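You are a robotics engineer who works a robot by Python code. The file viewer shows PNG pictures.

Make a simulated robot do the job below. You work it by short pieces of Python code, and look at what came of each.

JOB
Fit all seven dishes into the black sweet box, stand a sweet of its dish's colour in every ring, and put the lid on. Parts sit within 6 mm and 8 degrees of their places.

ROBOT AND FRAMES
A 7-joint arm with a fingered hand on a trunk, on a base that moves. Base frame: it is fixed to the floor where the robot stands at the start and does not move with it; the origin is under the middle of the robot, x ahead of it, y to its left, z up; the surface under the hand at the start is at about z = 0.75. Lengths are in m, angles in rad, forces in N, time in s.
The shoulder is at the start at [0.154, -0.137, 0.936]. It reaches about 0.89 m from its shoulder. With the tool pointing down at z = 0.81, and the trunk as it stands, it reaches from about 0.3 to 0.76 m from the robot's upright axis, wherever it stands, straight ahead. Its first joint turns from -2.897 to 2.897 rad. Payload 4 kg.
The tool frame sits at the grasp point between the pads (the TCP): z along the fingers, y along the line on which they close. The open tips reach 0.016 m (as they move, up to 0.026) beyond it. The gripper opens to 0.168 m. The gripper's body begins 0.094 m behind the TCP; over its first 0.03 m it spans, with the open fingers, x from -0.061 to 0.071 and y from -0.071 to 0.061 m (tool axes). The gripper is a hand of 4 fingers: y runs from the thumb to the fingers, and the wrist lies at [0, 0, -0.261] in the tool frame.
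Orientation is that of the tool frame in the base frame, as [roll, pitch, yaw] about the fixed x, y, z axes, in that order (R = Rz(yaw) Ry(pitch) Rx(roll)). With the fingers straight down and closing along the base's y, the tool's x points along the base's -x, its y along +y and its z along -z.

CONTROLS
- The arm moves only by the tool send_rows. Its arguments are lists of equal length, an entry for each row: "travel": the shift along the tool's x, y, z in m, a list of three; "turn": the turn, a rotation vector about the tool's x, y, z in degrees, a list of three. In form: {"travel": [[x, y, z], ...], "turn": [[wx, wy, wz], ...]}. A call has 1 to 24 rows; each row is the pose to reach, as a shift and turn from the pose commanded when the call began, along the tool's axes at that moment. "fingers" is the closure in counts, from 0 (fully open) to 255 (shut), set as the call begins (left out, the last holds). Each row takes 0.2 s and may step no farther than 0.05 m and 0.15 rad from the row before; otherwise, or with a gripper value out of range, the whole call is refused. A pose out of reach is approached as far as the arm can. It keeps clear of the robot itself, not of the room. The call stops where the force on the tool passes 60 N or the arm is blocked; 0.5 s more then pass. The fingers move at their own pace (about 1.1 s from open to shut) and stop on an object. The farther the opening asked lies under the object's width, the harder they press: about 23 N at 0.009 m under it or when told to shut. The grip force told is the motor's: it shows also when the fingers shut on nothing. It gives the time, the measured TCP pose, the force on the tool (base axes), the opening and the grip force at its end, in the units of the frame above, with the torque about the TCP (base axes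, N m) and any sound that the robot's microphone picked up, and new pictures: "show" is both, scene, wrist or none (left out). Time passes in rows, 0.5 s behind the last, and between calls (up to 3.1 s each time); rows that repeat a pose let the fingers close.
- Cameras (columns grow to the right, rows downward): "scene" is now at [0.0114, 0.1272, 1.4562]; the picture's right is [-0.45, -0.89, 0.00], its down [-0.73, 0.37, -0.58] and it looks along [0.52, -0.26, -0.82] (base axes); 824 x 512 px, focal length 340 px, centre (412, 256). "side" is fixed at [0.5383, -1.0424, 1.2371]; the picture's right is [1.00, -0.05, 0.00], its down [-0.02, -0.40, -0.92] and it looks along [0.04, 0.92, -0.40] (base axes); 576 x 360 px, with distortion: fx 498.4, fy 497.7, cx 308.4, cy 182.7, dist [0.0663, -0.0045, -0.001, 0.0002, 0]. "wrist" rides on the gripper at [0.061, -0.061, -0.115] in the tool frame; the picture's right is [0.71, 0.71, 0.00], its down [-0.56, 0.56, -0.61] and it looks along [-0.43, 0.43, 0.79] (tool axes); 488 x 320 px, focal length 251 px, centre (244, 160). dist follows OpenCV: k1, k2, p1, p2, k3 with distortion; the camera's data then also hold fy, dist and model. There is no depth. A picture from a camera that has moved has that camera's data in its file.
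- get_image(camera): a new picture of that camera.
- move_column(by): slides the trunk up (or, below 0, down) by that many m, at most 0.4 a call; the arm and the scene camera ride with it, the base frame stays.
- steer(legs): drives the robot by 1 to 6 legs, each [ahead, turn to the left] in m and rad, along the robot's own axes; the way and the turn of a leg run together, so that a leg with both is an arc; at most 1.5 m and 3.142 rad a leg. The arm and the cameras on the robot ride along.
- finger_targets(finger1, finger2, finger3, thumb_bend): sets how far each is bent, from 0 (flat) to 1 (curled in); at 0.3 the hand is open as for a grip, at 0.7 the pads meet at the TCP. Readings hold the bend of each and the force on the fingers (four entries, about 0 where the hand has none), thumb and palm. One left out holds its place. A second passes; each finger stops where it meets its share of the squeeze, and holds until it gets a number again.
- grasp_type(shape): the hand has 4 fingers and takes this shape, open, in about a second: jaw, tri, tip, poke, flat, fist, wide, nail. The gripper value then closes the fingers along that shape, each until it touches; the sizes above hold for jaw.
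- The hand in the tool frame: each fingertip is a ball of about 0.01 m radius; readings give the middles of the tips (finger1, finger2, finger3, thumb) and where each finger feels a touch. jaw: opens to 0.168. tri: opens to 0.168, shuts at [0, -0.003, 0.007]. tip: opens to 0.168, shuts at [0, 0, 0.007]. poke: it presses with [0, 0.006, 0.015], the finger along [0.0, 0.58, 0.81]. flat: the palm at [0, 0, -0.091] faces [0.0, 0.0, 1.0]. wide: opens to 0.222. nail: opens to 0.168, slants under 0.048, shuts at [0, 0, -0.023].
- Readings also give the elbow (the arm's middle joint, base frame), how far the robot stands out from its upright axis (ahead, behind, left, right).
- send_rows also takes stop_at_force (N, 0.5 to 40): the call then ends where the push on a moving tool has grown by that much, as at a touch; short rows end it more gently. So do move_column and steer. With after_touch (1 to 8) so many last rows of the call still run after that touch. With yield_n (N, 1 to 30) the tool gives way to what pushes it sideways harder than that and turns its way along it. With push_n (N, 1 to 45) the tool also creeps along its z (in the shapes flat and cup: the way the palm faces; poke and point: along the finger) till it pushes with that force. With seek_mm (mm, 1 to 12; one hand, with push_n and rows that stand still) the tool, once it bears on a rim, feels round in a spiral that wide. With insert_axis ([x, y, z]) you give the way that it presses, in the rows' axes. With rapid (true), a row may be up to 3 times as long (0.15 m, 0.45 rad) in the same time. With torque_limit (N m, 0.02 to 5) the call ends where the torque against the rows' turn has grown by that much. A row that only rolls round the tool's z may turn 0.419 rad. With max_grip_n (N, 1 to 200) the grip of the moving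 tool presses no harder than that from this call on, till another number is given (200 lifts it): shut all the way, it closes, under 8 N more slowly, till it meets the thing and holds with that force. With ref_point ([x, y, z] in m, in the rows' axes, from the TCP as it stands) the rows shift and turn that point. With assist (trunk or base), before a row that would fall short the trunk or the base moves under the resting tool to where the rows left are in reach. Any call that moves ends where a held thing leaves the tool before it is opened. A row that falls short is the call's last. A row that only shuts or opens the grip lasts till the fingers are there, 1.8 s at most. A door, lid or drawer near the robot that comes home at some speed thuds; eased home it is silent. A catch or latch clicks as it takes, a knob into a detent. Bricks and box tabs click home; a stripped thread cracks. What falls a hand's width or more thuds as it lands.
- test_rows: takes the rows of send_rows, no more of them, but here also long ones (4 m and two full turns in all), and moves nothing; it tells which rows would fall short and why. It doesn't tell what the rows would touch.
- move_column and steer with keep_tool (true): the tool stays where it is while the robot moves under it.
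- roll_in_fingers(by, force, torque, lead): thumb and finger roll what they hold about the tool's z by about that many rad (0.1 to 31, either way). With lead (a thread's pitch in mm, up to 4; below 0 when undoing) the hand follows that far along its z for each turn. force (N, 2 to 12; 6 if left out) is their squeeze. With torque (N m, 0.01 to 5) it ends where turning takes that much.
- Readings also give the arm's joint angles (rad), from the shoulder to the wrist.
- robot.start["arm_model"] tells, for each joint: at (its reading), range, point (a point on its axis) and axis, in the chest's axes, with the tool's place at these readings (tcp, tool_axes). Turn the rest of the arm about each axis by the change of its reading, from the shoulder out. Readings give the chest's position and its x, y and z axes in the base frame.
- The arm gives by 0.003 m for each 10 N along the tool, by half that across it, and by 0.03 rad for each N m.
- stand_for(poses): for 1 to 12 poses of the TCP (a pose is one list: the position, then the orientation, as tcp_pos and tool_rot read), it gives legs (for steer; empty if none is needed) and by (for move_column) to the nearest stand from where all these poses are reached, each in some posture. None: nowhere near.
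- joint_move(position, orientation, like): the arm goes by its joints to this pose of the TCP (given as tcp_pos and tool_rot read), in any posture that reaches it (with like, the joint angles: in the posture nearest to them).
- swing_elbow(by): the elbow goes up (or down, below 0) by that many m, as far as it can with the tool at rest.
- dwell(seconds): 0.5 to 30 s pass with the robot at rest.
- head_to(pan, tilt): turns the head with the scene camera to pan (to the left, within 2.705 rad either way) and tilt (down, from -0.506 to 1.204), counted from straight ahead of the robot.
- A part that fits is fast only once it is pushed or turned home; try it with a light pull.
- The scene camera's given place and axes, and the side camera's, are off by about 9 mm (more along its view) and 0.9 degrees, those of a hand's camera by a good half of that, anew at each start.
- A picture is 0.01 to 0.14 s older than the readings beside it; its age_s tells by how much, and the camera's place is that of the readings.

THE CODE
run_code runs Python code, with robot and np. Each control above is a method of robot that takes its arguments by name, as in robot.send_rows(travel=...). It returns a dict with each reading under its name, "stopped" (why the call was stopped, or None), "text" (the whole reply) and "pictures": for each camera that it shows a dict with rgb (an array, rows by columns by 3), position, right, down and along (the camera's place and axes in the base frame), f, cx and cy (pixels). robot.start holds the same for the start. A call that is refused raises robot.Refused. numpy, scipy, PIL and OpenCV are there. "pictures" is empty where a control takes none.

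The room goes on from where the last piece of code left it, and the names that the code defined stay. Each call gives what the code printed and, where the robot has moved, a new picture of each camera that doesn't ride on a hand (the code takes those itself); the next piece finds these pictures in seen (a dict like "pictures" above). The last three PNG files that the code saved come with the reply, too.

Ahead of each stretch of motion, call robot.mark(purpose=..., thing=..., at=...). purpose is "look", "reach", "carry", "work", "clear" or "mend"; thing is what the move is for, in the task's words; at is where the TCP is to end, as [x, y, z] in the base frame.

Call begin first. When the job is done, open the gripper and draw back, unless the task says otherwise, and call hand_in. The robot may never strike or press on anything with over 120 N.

Request:
begin()

```text
The code runs in /workdir/runs/start0.
clock: 0.0
tcp_pos: [0.3967, -0.1107, 0.9998]
tool_rot: [-3.14, 0.0, 3.14]
force: [-0.4, 0.1, -0.1]
moment: [-0.03, -0.03, 0.03]
gripper_width: 0.1681
gripper_force: 0.1
shape: jaw
bend: [0.3, 0.3, 0.3, 0.3]
finger forces: [0.0, 0.0, 0.0, 0.1, 0.0, 0.1]
fingertips: [[0.0931, -0.0005, 0.0074], [-0.0001, 0.093, 0.0072], [-0.0931, 0.0003, 0.0069], [0.0005, -0.0928, 0.0072]]
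joint angles: [0.972, -1.082, -0.3, 2.053, 0.0, 1.389, -1.461]
elbow: [0.1118, -0.1407, 1.2767]
trunk travel left (down, up): [-0.5, 0.09]
robot x, y, heading: [-0.0001, 0.001, 0.0]
stands out: [0.502, 0.255, 0.267, 0.267]
chest position: [-0.0013, 0.0006, 1.0159]
chest axes: [[1.0, 0.0, 0.0], [0.0, 1.0, 0.0], [0.0, 0.0, 1.0]]
head pan, tilt: [-0.466, 0.955]
at 0 s; pictures: scene, side
```

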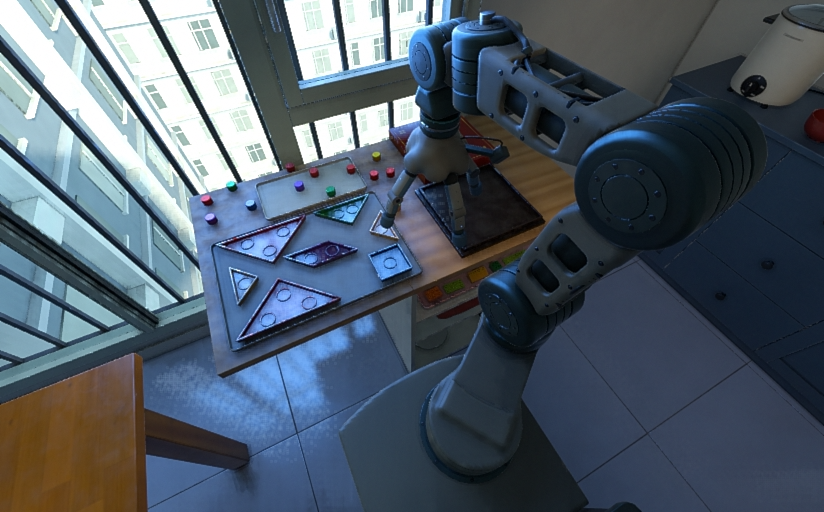

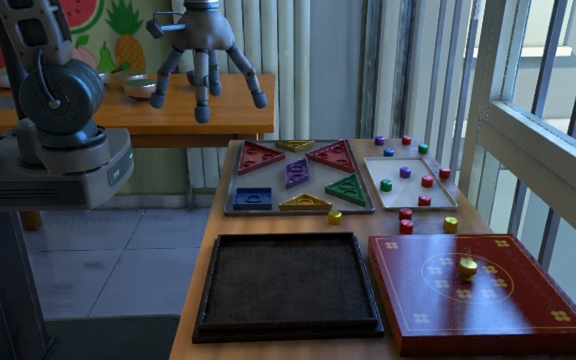

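```python
import cv2, json
from PIL import Image
print(robot.start.keys())
for k,v in robot.start.items():
    if k!='pictures': print(k, v)
P0=robot.start['pictures']
for k,p in P0.items():
    print(k,{a:b for a,b in p.items() if a!='rgb'})
def crop(p,box,s,name,gamma=1.0):
    im=p['rgb'] if isinstance(p,dict) else p
    x0,y0,x1,y1=box
    c=im[y0:y1,x0:x1].astype(np.float32)/255
    c=(c**gamma*255).astype(np.uint8)
    c=cv2.resize(c,None,fx=s,fy=s,interpolation=cv2.INTER_CUBIC)
    Image.fromarray(c).save(name)
crop(P0['scene'],(180,100,560,380),4,'a.png',0.7)
crop(P0['side'],(180,120,576,360),4,'b.png',0.7)
w=robot.get_image(camera='wrist')
print(w.keys())
```

```text
dict_keys(['stopped', 'text', 'clock', 'tcp_pos', 'tool_rot', 'force', 'moment', 'gripper_width', 'gripper_force', 'shape', 'bend', 'finger forces', 'fingertips', 'joint angles', 'elbow', 'trunk travel left (down, up)', 'robot x, y, heading', 'stands out', 'chest position', 'chest axes', 'head pan, tilt', 'pictures', 'arm_model'])
stopped None
text clock: 0.0
tcp_pos: [0.3967, -0.1107, 0.9998]
tool_rot: [-3.14, 0.0, 3.14]
force: [-0.4, 0.1, -0.1]
moment: [-0.03, -0.03, 0.03]
gripper_width: 0.1681
gripper_force: 0.1
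shape: jaw
bend: [0.3, 0.3, 0.3, 0.3]
finger forces: [0.0, 0.0, 0.0, 0.1, 0.0, 0.1]
fingertips: [[0.0931, -0.0005, 0.0074], [-0.0001, 0.093, 0.0072], [-0.0931, 0.0003, 0.0069], [0.0005, -0.0928, 0.0072]]
joint angles: [0.972, -1.082, -0.3, 2.053, 0.0, 1.389, -1.461]
elbow: [0.1118, -0.1407, 1.2767]
trunk travel left (down, up): [-0.5, 0.09]
robot x, y, heading: [-0.0001, 0.001, 0.0]
stands out: [0.502, 0.255, 0.267, 0.267]
chest position: [-0.0013, 0.0006, 1.0159]
chest axes: [[1.0, 0.0, 0.0], [0.0, 1.0, 0.0], [0.0, 0.0, 1.0]]
head pan, tilt: [-0.466, 0.955]
clock 0.0
tcp_pos [0.3967, -0.1107, 0.9998]
tool_rot [-3.14, 0.0, 3.14]
force [-0.4, 0.1, -0.1]
moment [-0.03, -0.03, 0.03]
gripper_width 0.1681
gripper_force 0.1
shape jaw
bend [0.3, 0.3, 0.3, 0.3]
finger forces [0.0, 0.0, 0.0, 0.1, 0.0, 0.1]
fingertips [[0.0931, -0.0005, 0.0074], [-0.0001, 0.093, 0.0072], [-0.0931, 0.0003, 0.0069], [0.0005, -0.0928, 0.0072]]
joint angles [0.972, -1.082, -0.3, 2.053, 0.0, 1.389, -1.461]
elbow [0.1118, -0.1407, 1.2767]
trunk travel left (down, up) [-0.5, 0.09]
robot x, y, heading [-0.0001, 0.001, 0.0]
stands out [0.502, 0.255, 0.267, 0.267]
chest position [-0.0013, 0.0006, 1.0159]
chest axes [[1.0, 0.0, 0.0], [0.0, 1.0, 0.0], [0.0, 0.0, 1.0]]
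head pan, tilt [-0.466, 0.955]
arm_model {'at': [0.97215, -1.08228, -0.3002, 2.05303, -0.00035, 1.38876, -1.46032], 'range': [[-2.86234, 2.86234], [-2.35619, 2.35619], [-1.46608, 2.05949], [0.03491, 2.56563], [-1.46608, 1.46608], [-2.00713, 2.00713], [-3.00197, 3.00197]], 'point': [[0.06, 0.0, -0.1597], [0.1536, -0.1371, -0.0797], [0.1536, -0.1371, 0.0001], [0.1106, -0.1419, 0.2612], [0.3239, -0.1183, 0.2583], [0.3971, -0.1101, 0.2447], [0.3971, -0.1101, 0.1747]], 'axis': [[0.0, 0.0, -1.0], [0.0, 0.0, -1.0], [-0.11, 0.9939, 0.0], [-0.11, 0.9939, 0.0], [-0.1801, -0.0199, -0.9835], [-0.1104, 0.9939, 0.0001], [-0.0001, 0.0001, -1.0]], 'slides': [False, False, False, False, False, False, False], 'tcp': [0.397, -0.1101, -0.0161], 'tool_axes': [[-1.0, -0.0001, 0.0001], [-0.0001, 1.0, 0.0001], [-0.0001, 0.0001, -1.0]]}
scene {'position': array([0.0114, 0.1272, 1.4562]), 'right': array([-0.4489, -0.8936,  0.    ]), 'down': array([-0.7289,  0.3662, -0.5784]), 'along': array([ 0.5169, -0.2596, -0.8157]), 'f': 339.6, 'cx': 412.0, 'cy': 256.0, 'age_s': 0.039}
wrist {'position': array([ 0.3337, -0.1702,  1.1151]), 'right': array([-7.085e-01,  7.057e-01,  6.000e-04]), 'down': array([0.5557, 0.5573, 0.6169]), 'along': array([ 0.4351,  0.4374, -0.787 ]), 'f': 250.8, 'cx': 244.0, 'cy': 160.0, 'age_s': 0.039}
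side {'position': array([ 0.5383, -1.0424,  1.2371]), 'right': array([ 0.9988, -0.0486,  0.    ]), 'down': array([-0.0195, -0.3997, -0.9164]), 'along': array([ 0.0446,  0.9153, -0.4002]), 'f': 498.4, 'cx': 308.4, 'cy': 182.7, 'fy': 497.7, 'dist': array([ 0.0663, -0.0045, -0.001 ,  0.0002,  0.    ]), 'model': 'radial', 'age_s': 0.072}
dict_keys(['stopped', 'text', 'taken', 'pictures'])
at 0 s; pictures: a.png, b.png
```

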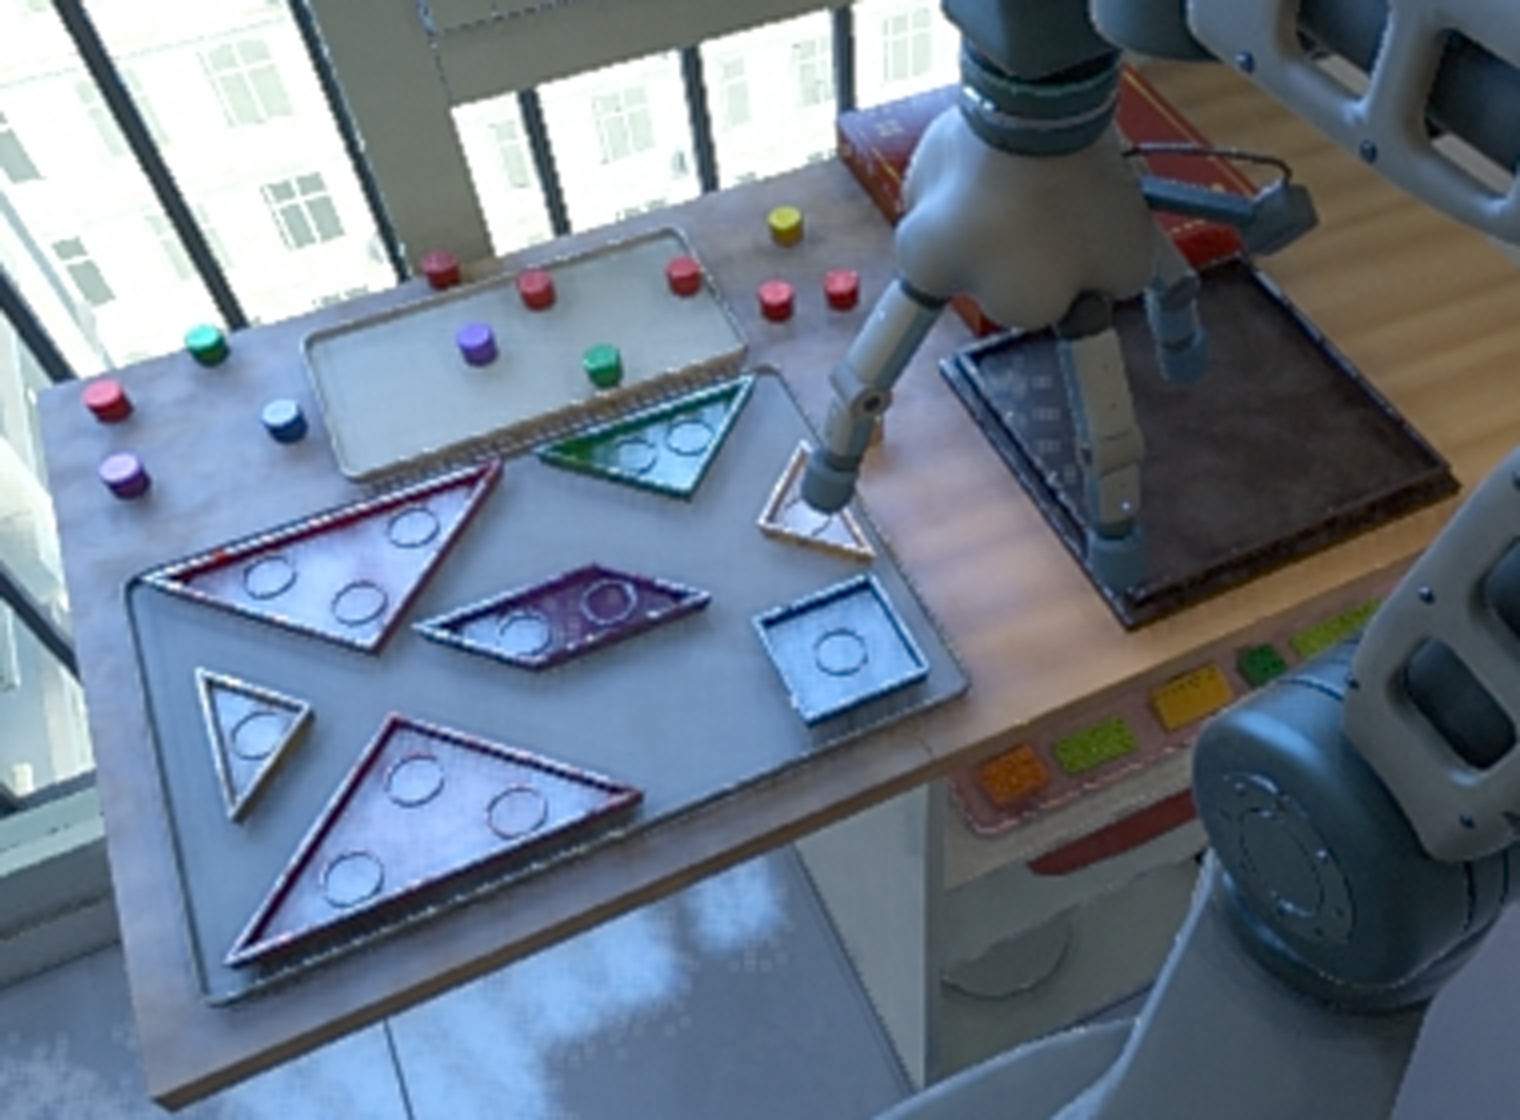

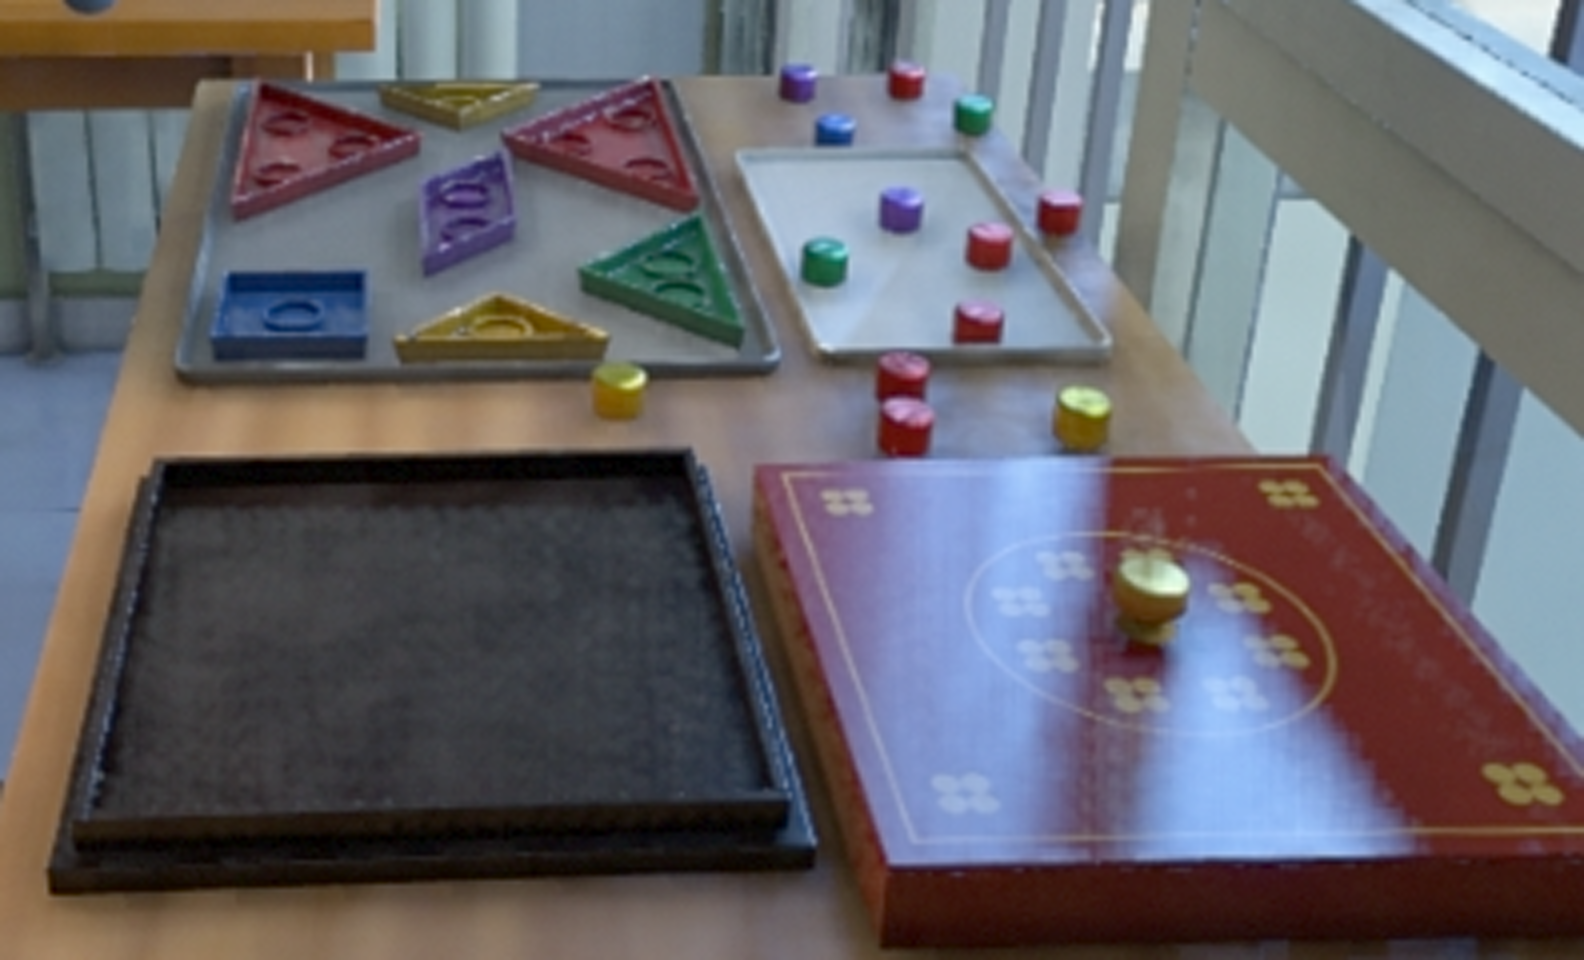

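```python
W0=w['pictures']['wrist']
crop(W0,(0,0,488,320),3,'a.png',0.7)
print({a:b for a,b in W0.items() if a!='rgb'}, w['taken'])
import inspect
print([m for m in dir(robot) if not m.startswith('_')])
```

```text
{'position': array([ 0.3337, -0.1702,  1.1151]), 'right': array([-7.085e-01,  7.057e-01,  6.000e-04]), 'down': array([0.5557, 0.5573, 0.6169]), 'along': array([ 0.4351,  0.4374, -0.787 ]), 'f': 250.8, 'cx': 244.0, 'cy': 160.0, 'age_s': 0.039} 
['Refused', 'start']
at 0 s; pictures: a.png
```

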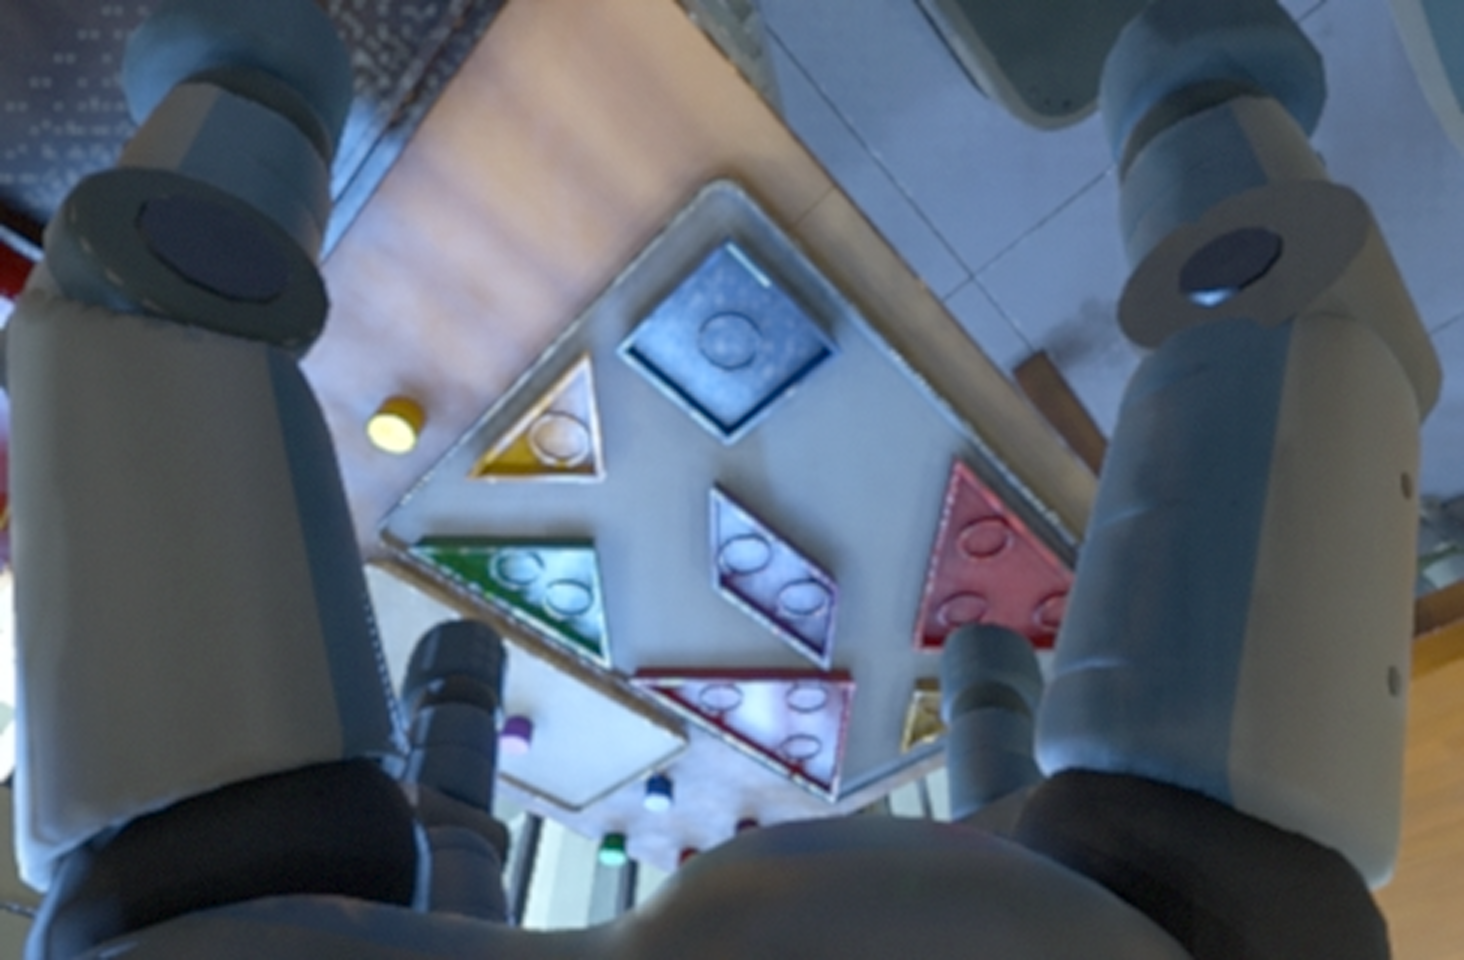

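```python
from scipy.spatial.transform import Rotation as Rot
from scipy.optimize import least_squares
def camR(p):
    M=np.array([p['right'],p['down'],p['along']],float)
    u,s,vt=np.linalg.svd(M); return u@vt
def proj(p,X):
    X=np.atleast_2d(np.array(X,float))
    c=(X-np.array(p['position']))@camR(p).T
    x=c[:,0]/c[:,2]; y=c[:,1]/c[:,2]
    if 'dist' in p:
        k1,k2,p1,p2,k3=p['dist']; r2=x*x+y*y
        rad=1+k1*r2+k2*r2**2+k3*r2**3
        x,y=x*rad+2*p1*x*y+p2*(r2+2*x*x), y*rad+p1*(r2+2*y*y)+2*p2*x*y
    return np.stack([p['f']*x+p['cx'],p.get('fy',p['f'])*y+p['cy']],1)
def ray(p,uv):
    uv=np.atleast_2d(np.array(uv,float))
    x=(uv[:,0]-p['cx'])/p['f']; y=(uv[:,1]-p['cy'])/p.get('fy',p['f'])
    if 'dist' in p:
        k1,k2,p1,p2,k3=p['dist']; xd,yd=x.copy(),y.copy()
        for i in range(10):
            r2=x*x+y*y; rad=1+k1*r2+k2*r2**2+k3*r2**3
            x,y=(xd-2*p1*x*y-p2*(r2+2*x*x))/rad,(yd-p1*(r2+2*y*y)-2*p2*x*y)/rad
    d=np.stack([x,y,np.ones_like(x)],1)@camR(p)
    return d/np.linalg.norm(d,axis=1,keepdims=True)
def back(p,uv,z):
    d=ray(p,uv); o=np.array(p['position'])
    return o+d*((z-o[2])/d[:,2])[:,None]
def ortho(p,z,xr,yr,res=0.0005,gamma=0.7,grid=0.05):
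    # image: up = +x, left = +y
    xs=np.arange(xr[1],xr[0],-res); ys=np.arange(yr[1],yr[0],-res)
    Xg,Yg=np.meshgrid(xs,ys,indexing='ij')
    uv=proj(p,np.stack([Xg.ravel(),Yg.ravel(),np.full(Xg.size,z)],1)).astype(np.float32)-0.5
    im=cv2.remap(p['rgb'],uv[:,0].reshape(Xg.shape),uv[:,1].reshape(Xg.shape),cv2.INTER_CUBIC)
    im=((im/255.)**gamma*255).astype(np.uint8)
    if grid:
        for x in np.arange(np.ceil(xr[0]/grid)*grid,xr[1],grid):
            r=int(round((xr[1]-x)/res)); cv2.line(im,(0,r),(12,r),(255,255,0),1); cv2.putText(im,'%.2f'%x,(14,r+4),0,0.4,(255,255,0),1)
            for y in np.arange(np.ceil(yr[0]/grid)*grid,yr[1],grid):
                c=int(round((yr[1]-y)/res)); cv2.drawMarker(im,(c,r),(255,255,0),cv2.MARKER_CROSS,5,1)
        for y in np.arange(np.ceil(yr[0]/grid)*grid,yr[1],grid):
            c=int(round((yr[1]-y)/res)); cv2.putText(im,'%.2f'%y,(c-15,12),0,0.4,(255,255,0),1)
    return im
def save(im,n): Image.fromarray(im).save(n)
for n,p in zip('abc',[P0['scene'],P0['side'],W0]):
    save(ortho(p,0.765,(0.25,0.9),(-0.5,0.5),0.0007),n+'.png')
```

```text
at 0 s; pictures: a.png, b.png, c.png
```

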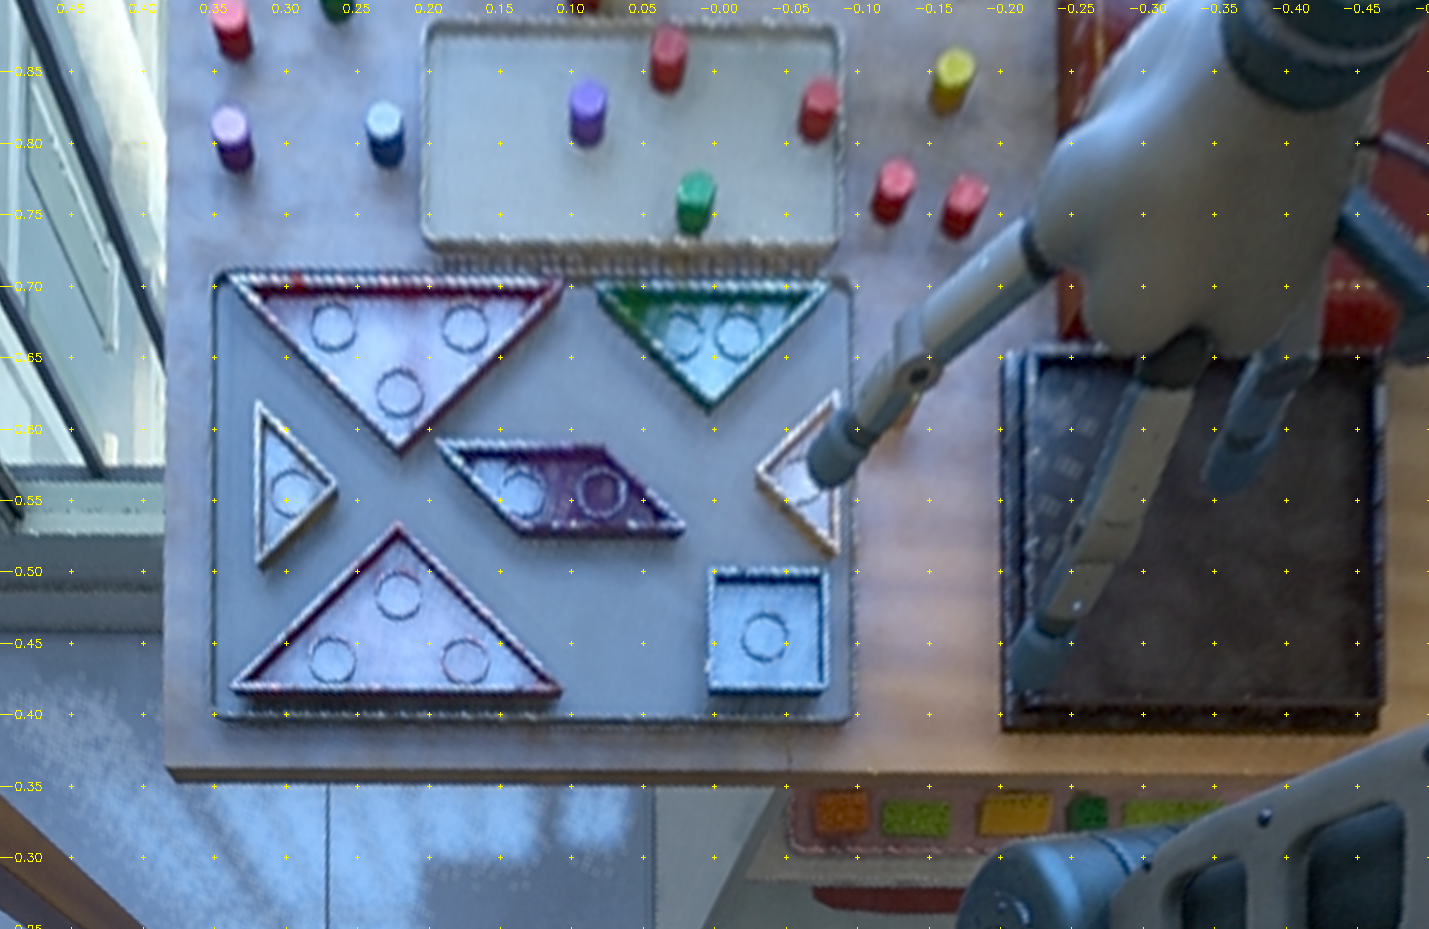

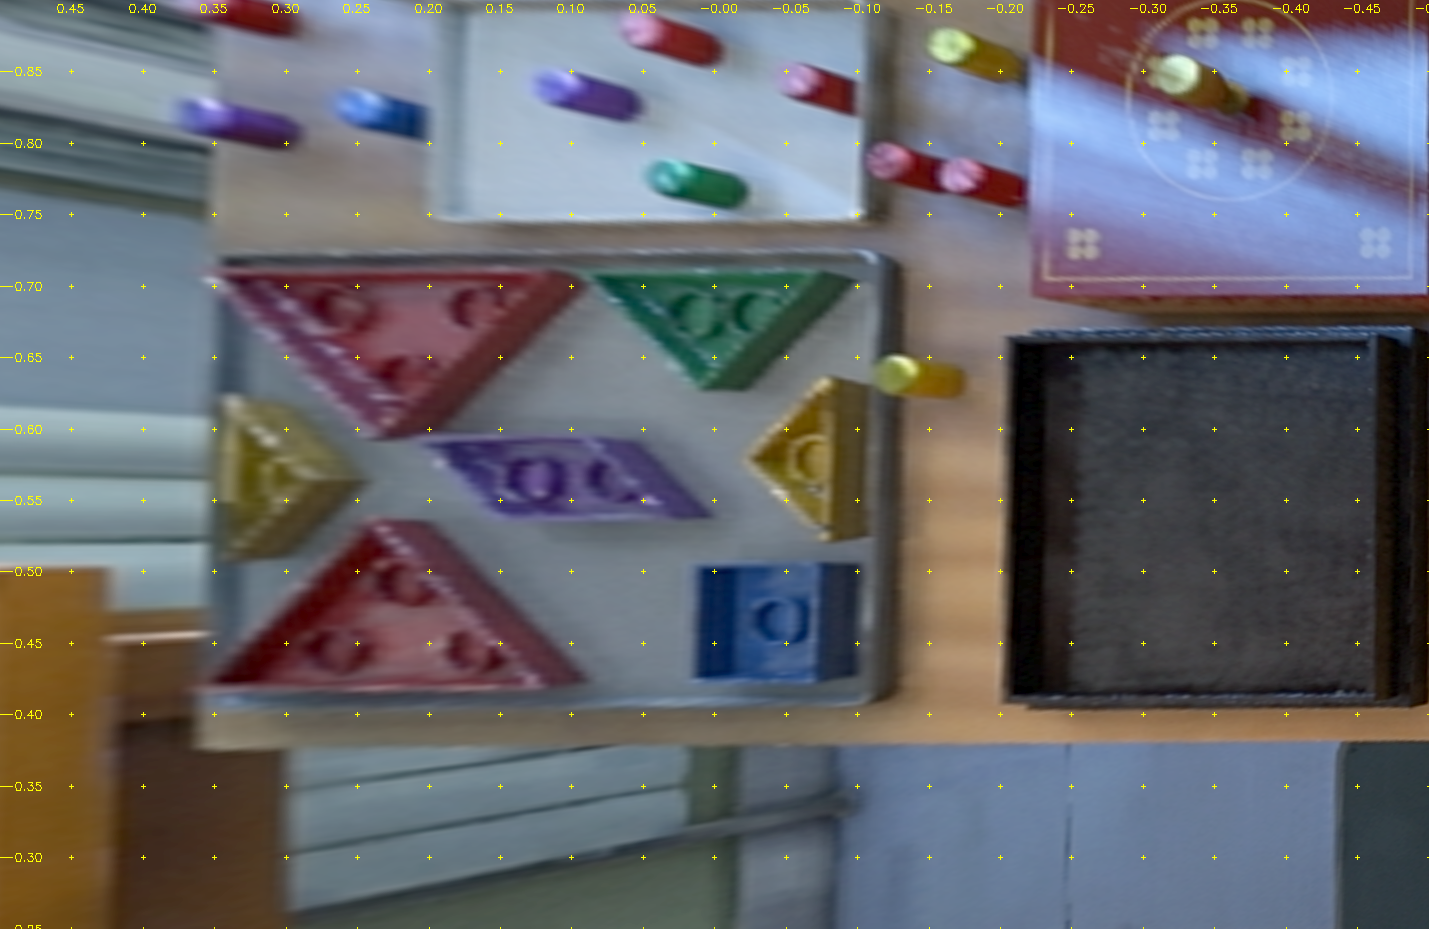

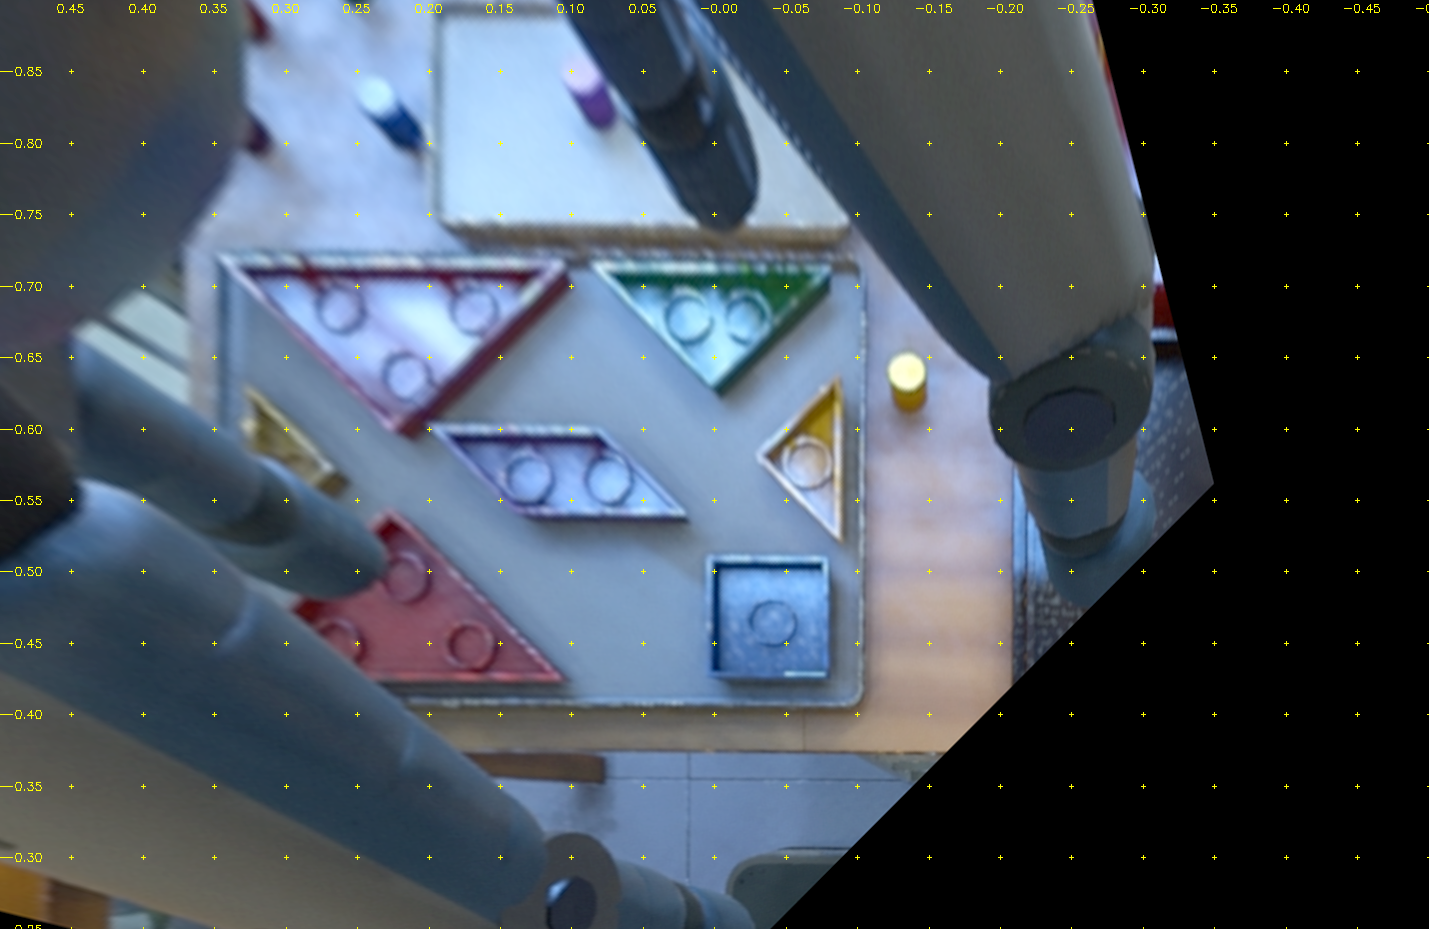

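```python
import time
def zoom(p,box,s,gamma=0.7,step=10,pts=None,lines=None,interp=cv2.INTER_CUBIC,gain=1.0):
    x0,y0,x1,y1=box
    im=p['rgb'][y0:y1,x0:x1].astype(np.float32)/255*gain
    im=cv2.resize(im,None,fx=s,fy=s,interpolation=interp)
    im=(np.clip(im,0,1)**gamma*255).astype(np.uint8).copy()
    if step:
        for x in range(int(np.ceil(x0/step)*step),x1,step):
            cv2.line(im,((x-x0)*s,0),((x-x0)*s,6),(255,255,0),1); cv2.putText(im,str(x),((x-x0)*s-12,18),0,0.38,(255,255,0),1)
        for y in range(int(np.ceil(y0/step)*step),y1,step):
            cv2.line(im,(0,(y-y0)*s),(6,(y-y0)*s),(255,255,0),1); cv2.putText(im,str(y),(8,(y-y0)*s+4),0,0.38,(255,255,0),1)
    if lines is not None:
        for L in lines:
            q=((np.array(L)-[x0,y0])*s-0.5)
            if np.abs(q).max()>20000: continue
            cv2.polylines(im,[np.round(q*16).astype(np.int32)],False,(0,255,255),1,cv2.LINE_AA,4)
    if pts is not None:
        for q in pts:
            cv2.drawMarker(im,(int((q[0]-x0)*s),int((q[1]-y0)*s)),(0,255,0),cv2.MARKER_CROSS,9,1)
    return im
save(zoom(P0['side'],(185,220,395,355),7,0.5),'a.png')
save(zoom(P0['side'],(215,130,385,230),9,0.7),'b.png')
save(zoom(P0['side'],(130,0,290,140),7,0.7),'c.png')
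for pose in [[0.83,-0.36,0.81],[0.9,0.33,0.77],[0.9,0.08,0.77],[0.65,0.22,0.77],[0.45,-0.34,0.77],[0.63,-0.44,0.77]]:
    try:
        r=robot.stand_for(poses=[pose+[-3.14,0,3.14]]); print(pose,r['text'])
    except Exception as e: print(e)
```

```text
[0.83, -0.36, 0.81] legs: [[0.0, -1.077], [1.1074, 0.0], [0.0, 2.648]]
by: 0.0
[0.9, 0.33, 0.77] legs: [[0.0, 0.675], [0.4802, 0.0], [0.0, -0.675]]
by: -0.2
[0.9, 0.08, 0.77] legs: [[0.0, 0.675], [0.4802, 0.0], [0.0, -0.675]]
by: -0.2
[0.65, 0.22, 0.77] legs: [[0.0, 1.107], [0.1677, 0.0], [0.0, -1.107]]
by: 0.0
[0.45, -0.34, 0.77] legs: []
by: 0.0
[0.63, -0.44, 0.77] legs: [[0.0, -0.785], [0.1061, 0.0], [0.0, 0.785]]
by: 0.0
at 0 s; pictures: scene, side, a.png, b.png, c.png
```

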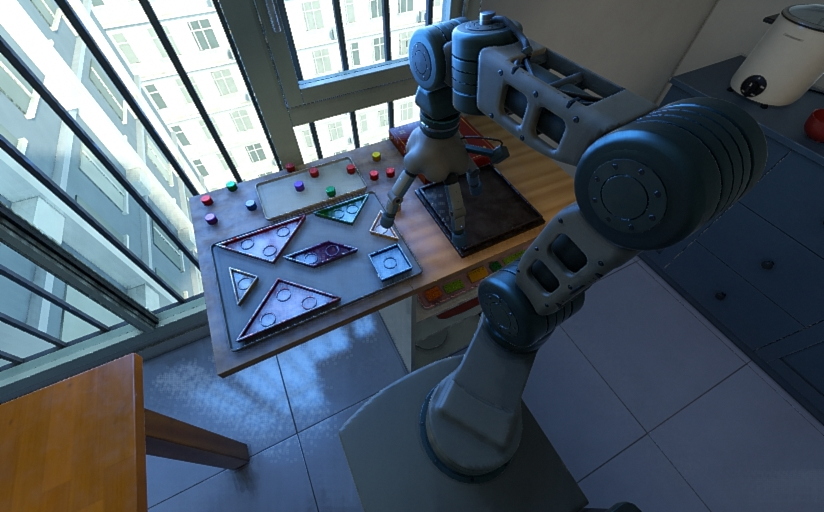

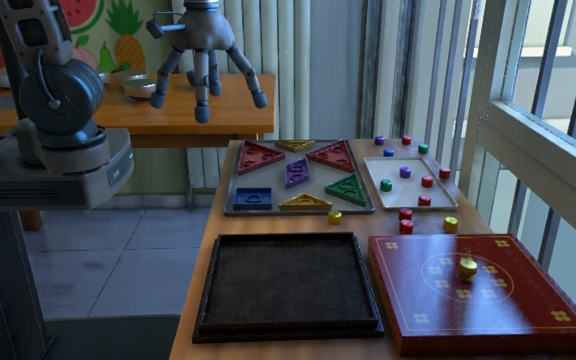

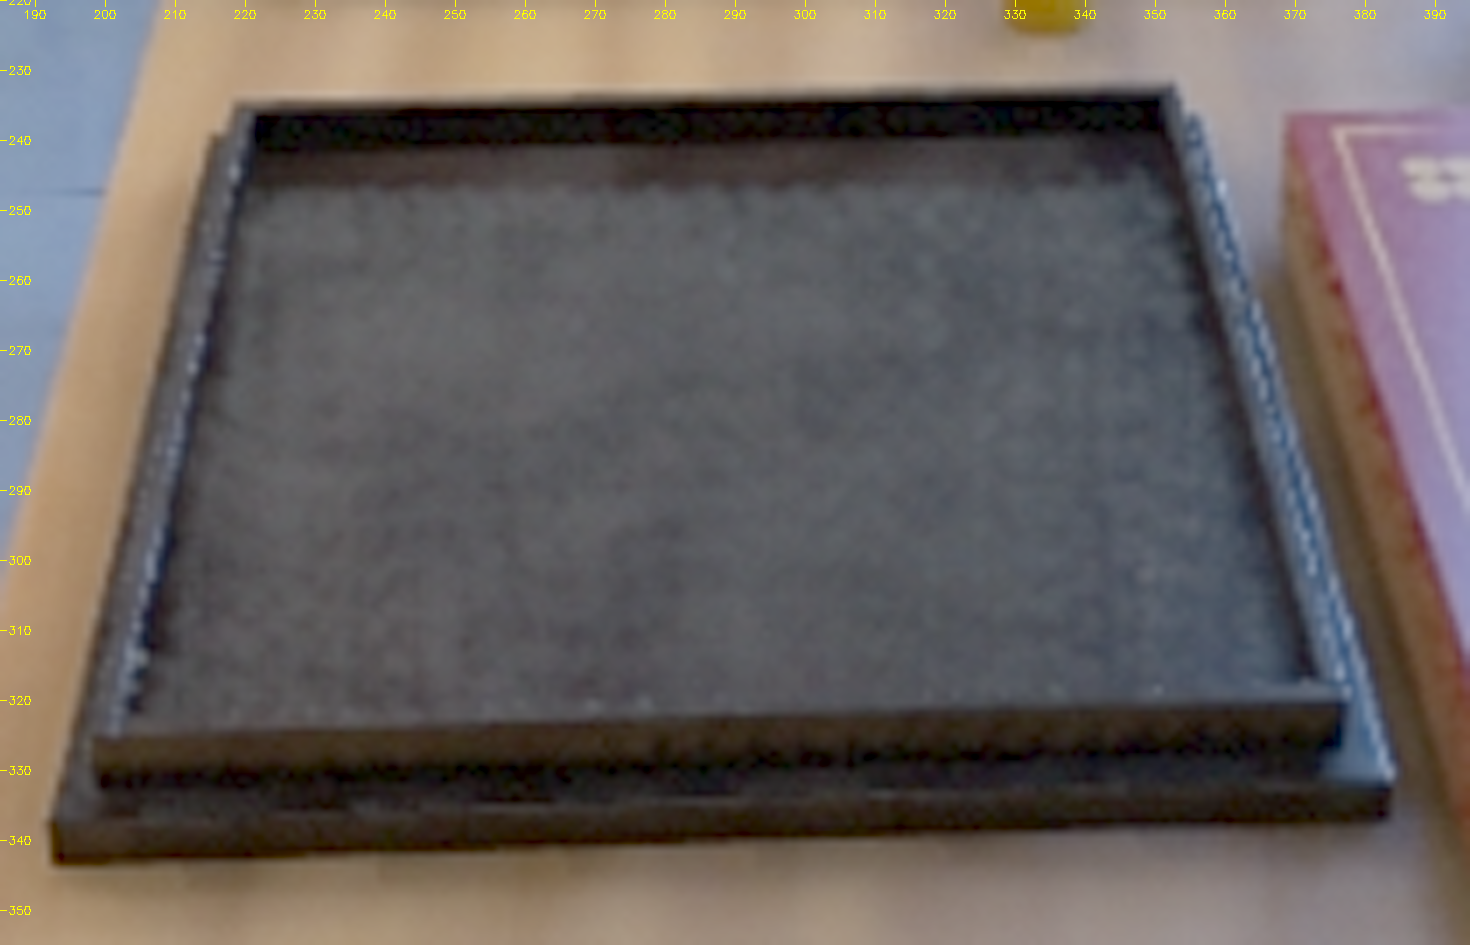

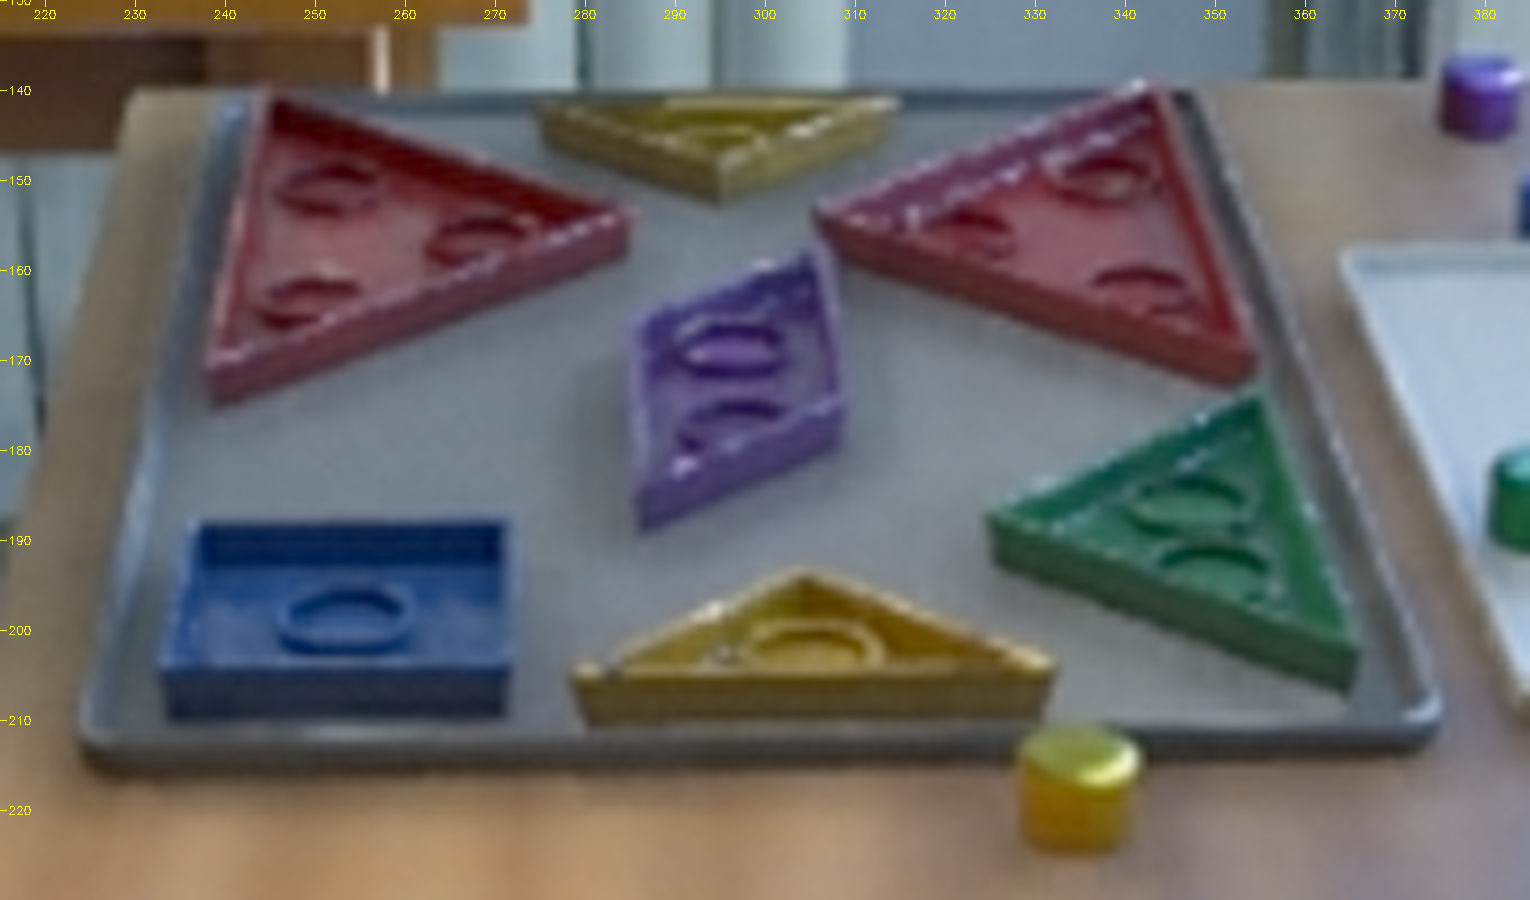

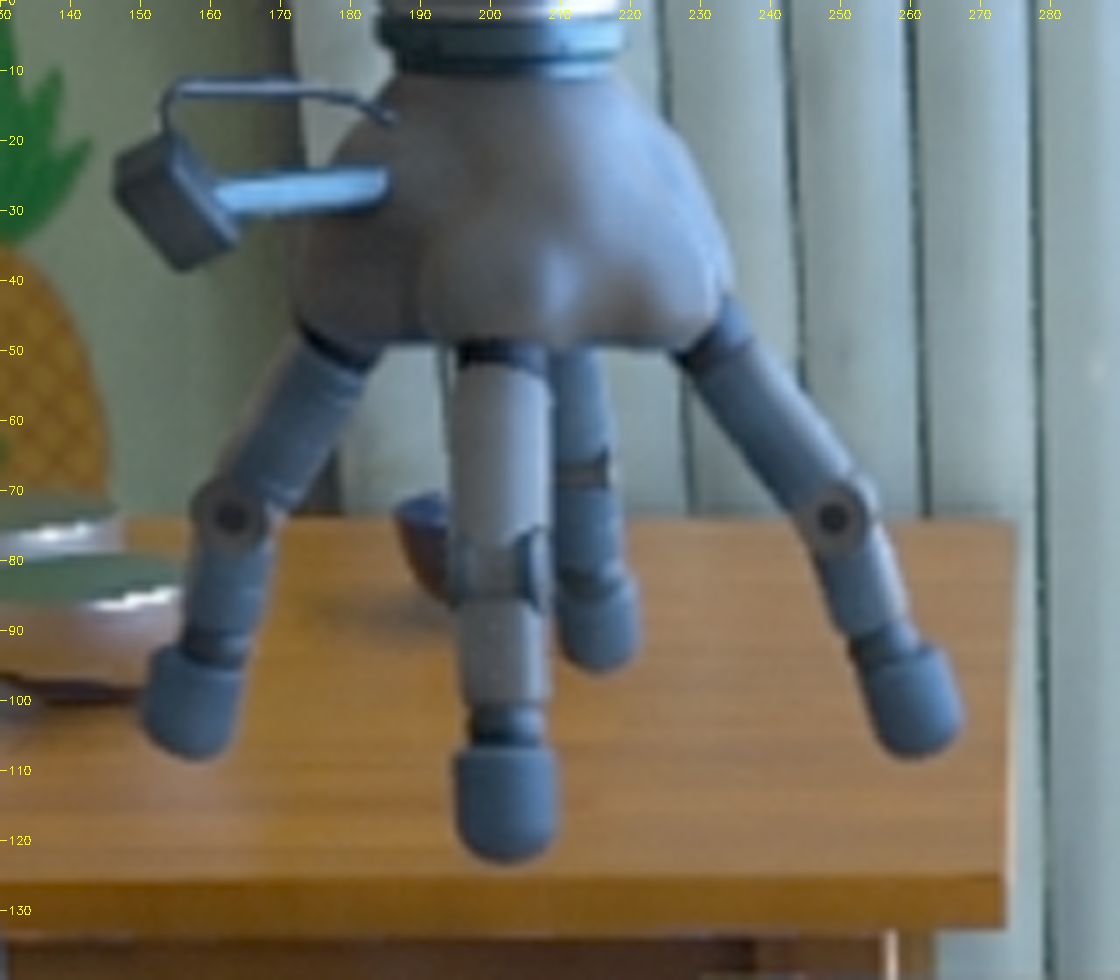

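```python
save(zoom(P0['scene'],(200,220,680,512),3,0.5,20),'a.png')
save(zoom(P0['side'],(0,100,260,360),4,0.5,20),'b.png')
save(zoom(W0,(115,50,365,280),6,0.8,10),'c.png')
print(back(P0['scene'],[[412,371],[380,316]],0.0))
print(back(W0,[[350,43],[325,30],[305,0]],0.15),back(W0,[[350,43],[325,30],[305,0]],0.25))
```

```text
[[ 0.40013835 -0.0680271   0.        ]
 [ 0.69419338 -0.04845865  0.        ]]
[[0.22268932 0.25703273 0.15      ]
 [0.26237387 0.158117   0.15      ]
 [0.25868281 0.03706361 0.15      ]] [[0.23419183 0.2127645  0.25      ]
 [0.26976441 0.12409803 0.25      ]
 [0.26645581 0.01558774 0.25      ]]
at 0 s; pictures: a.png, b.png, c.png
```

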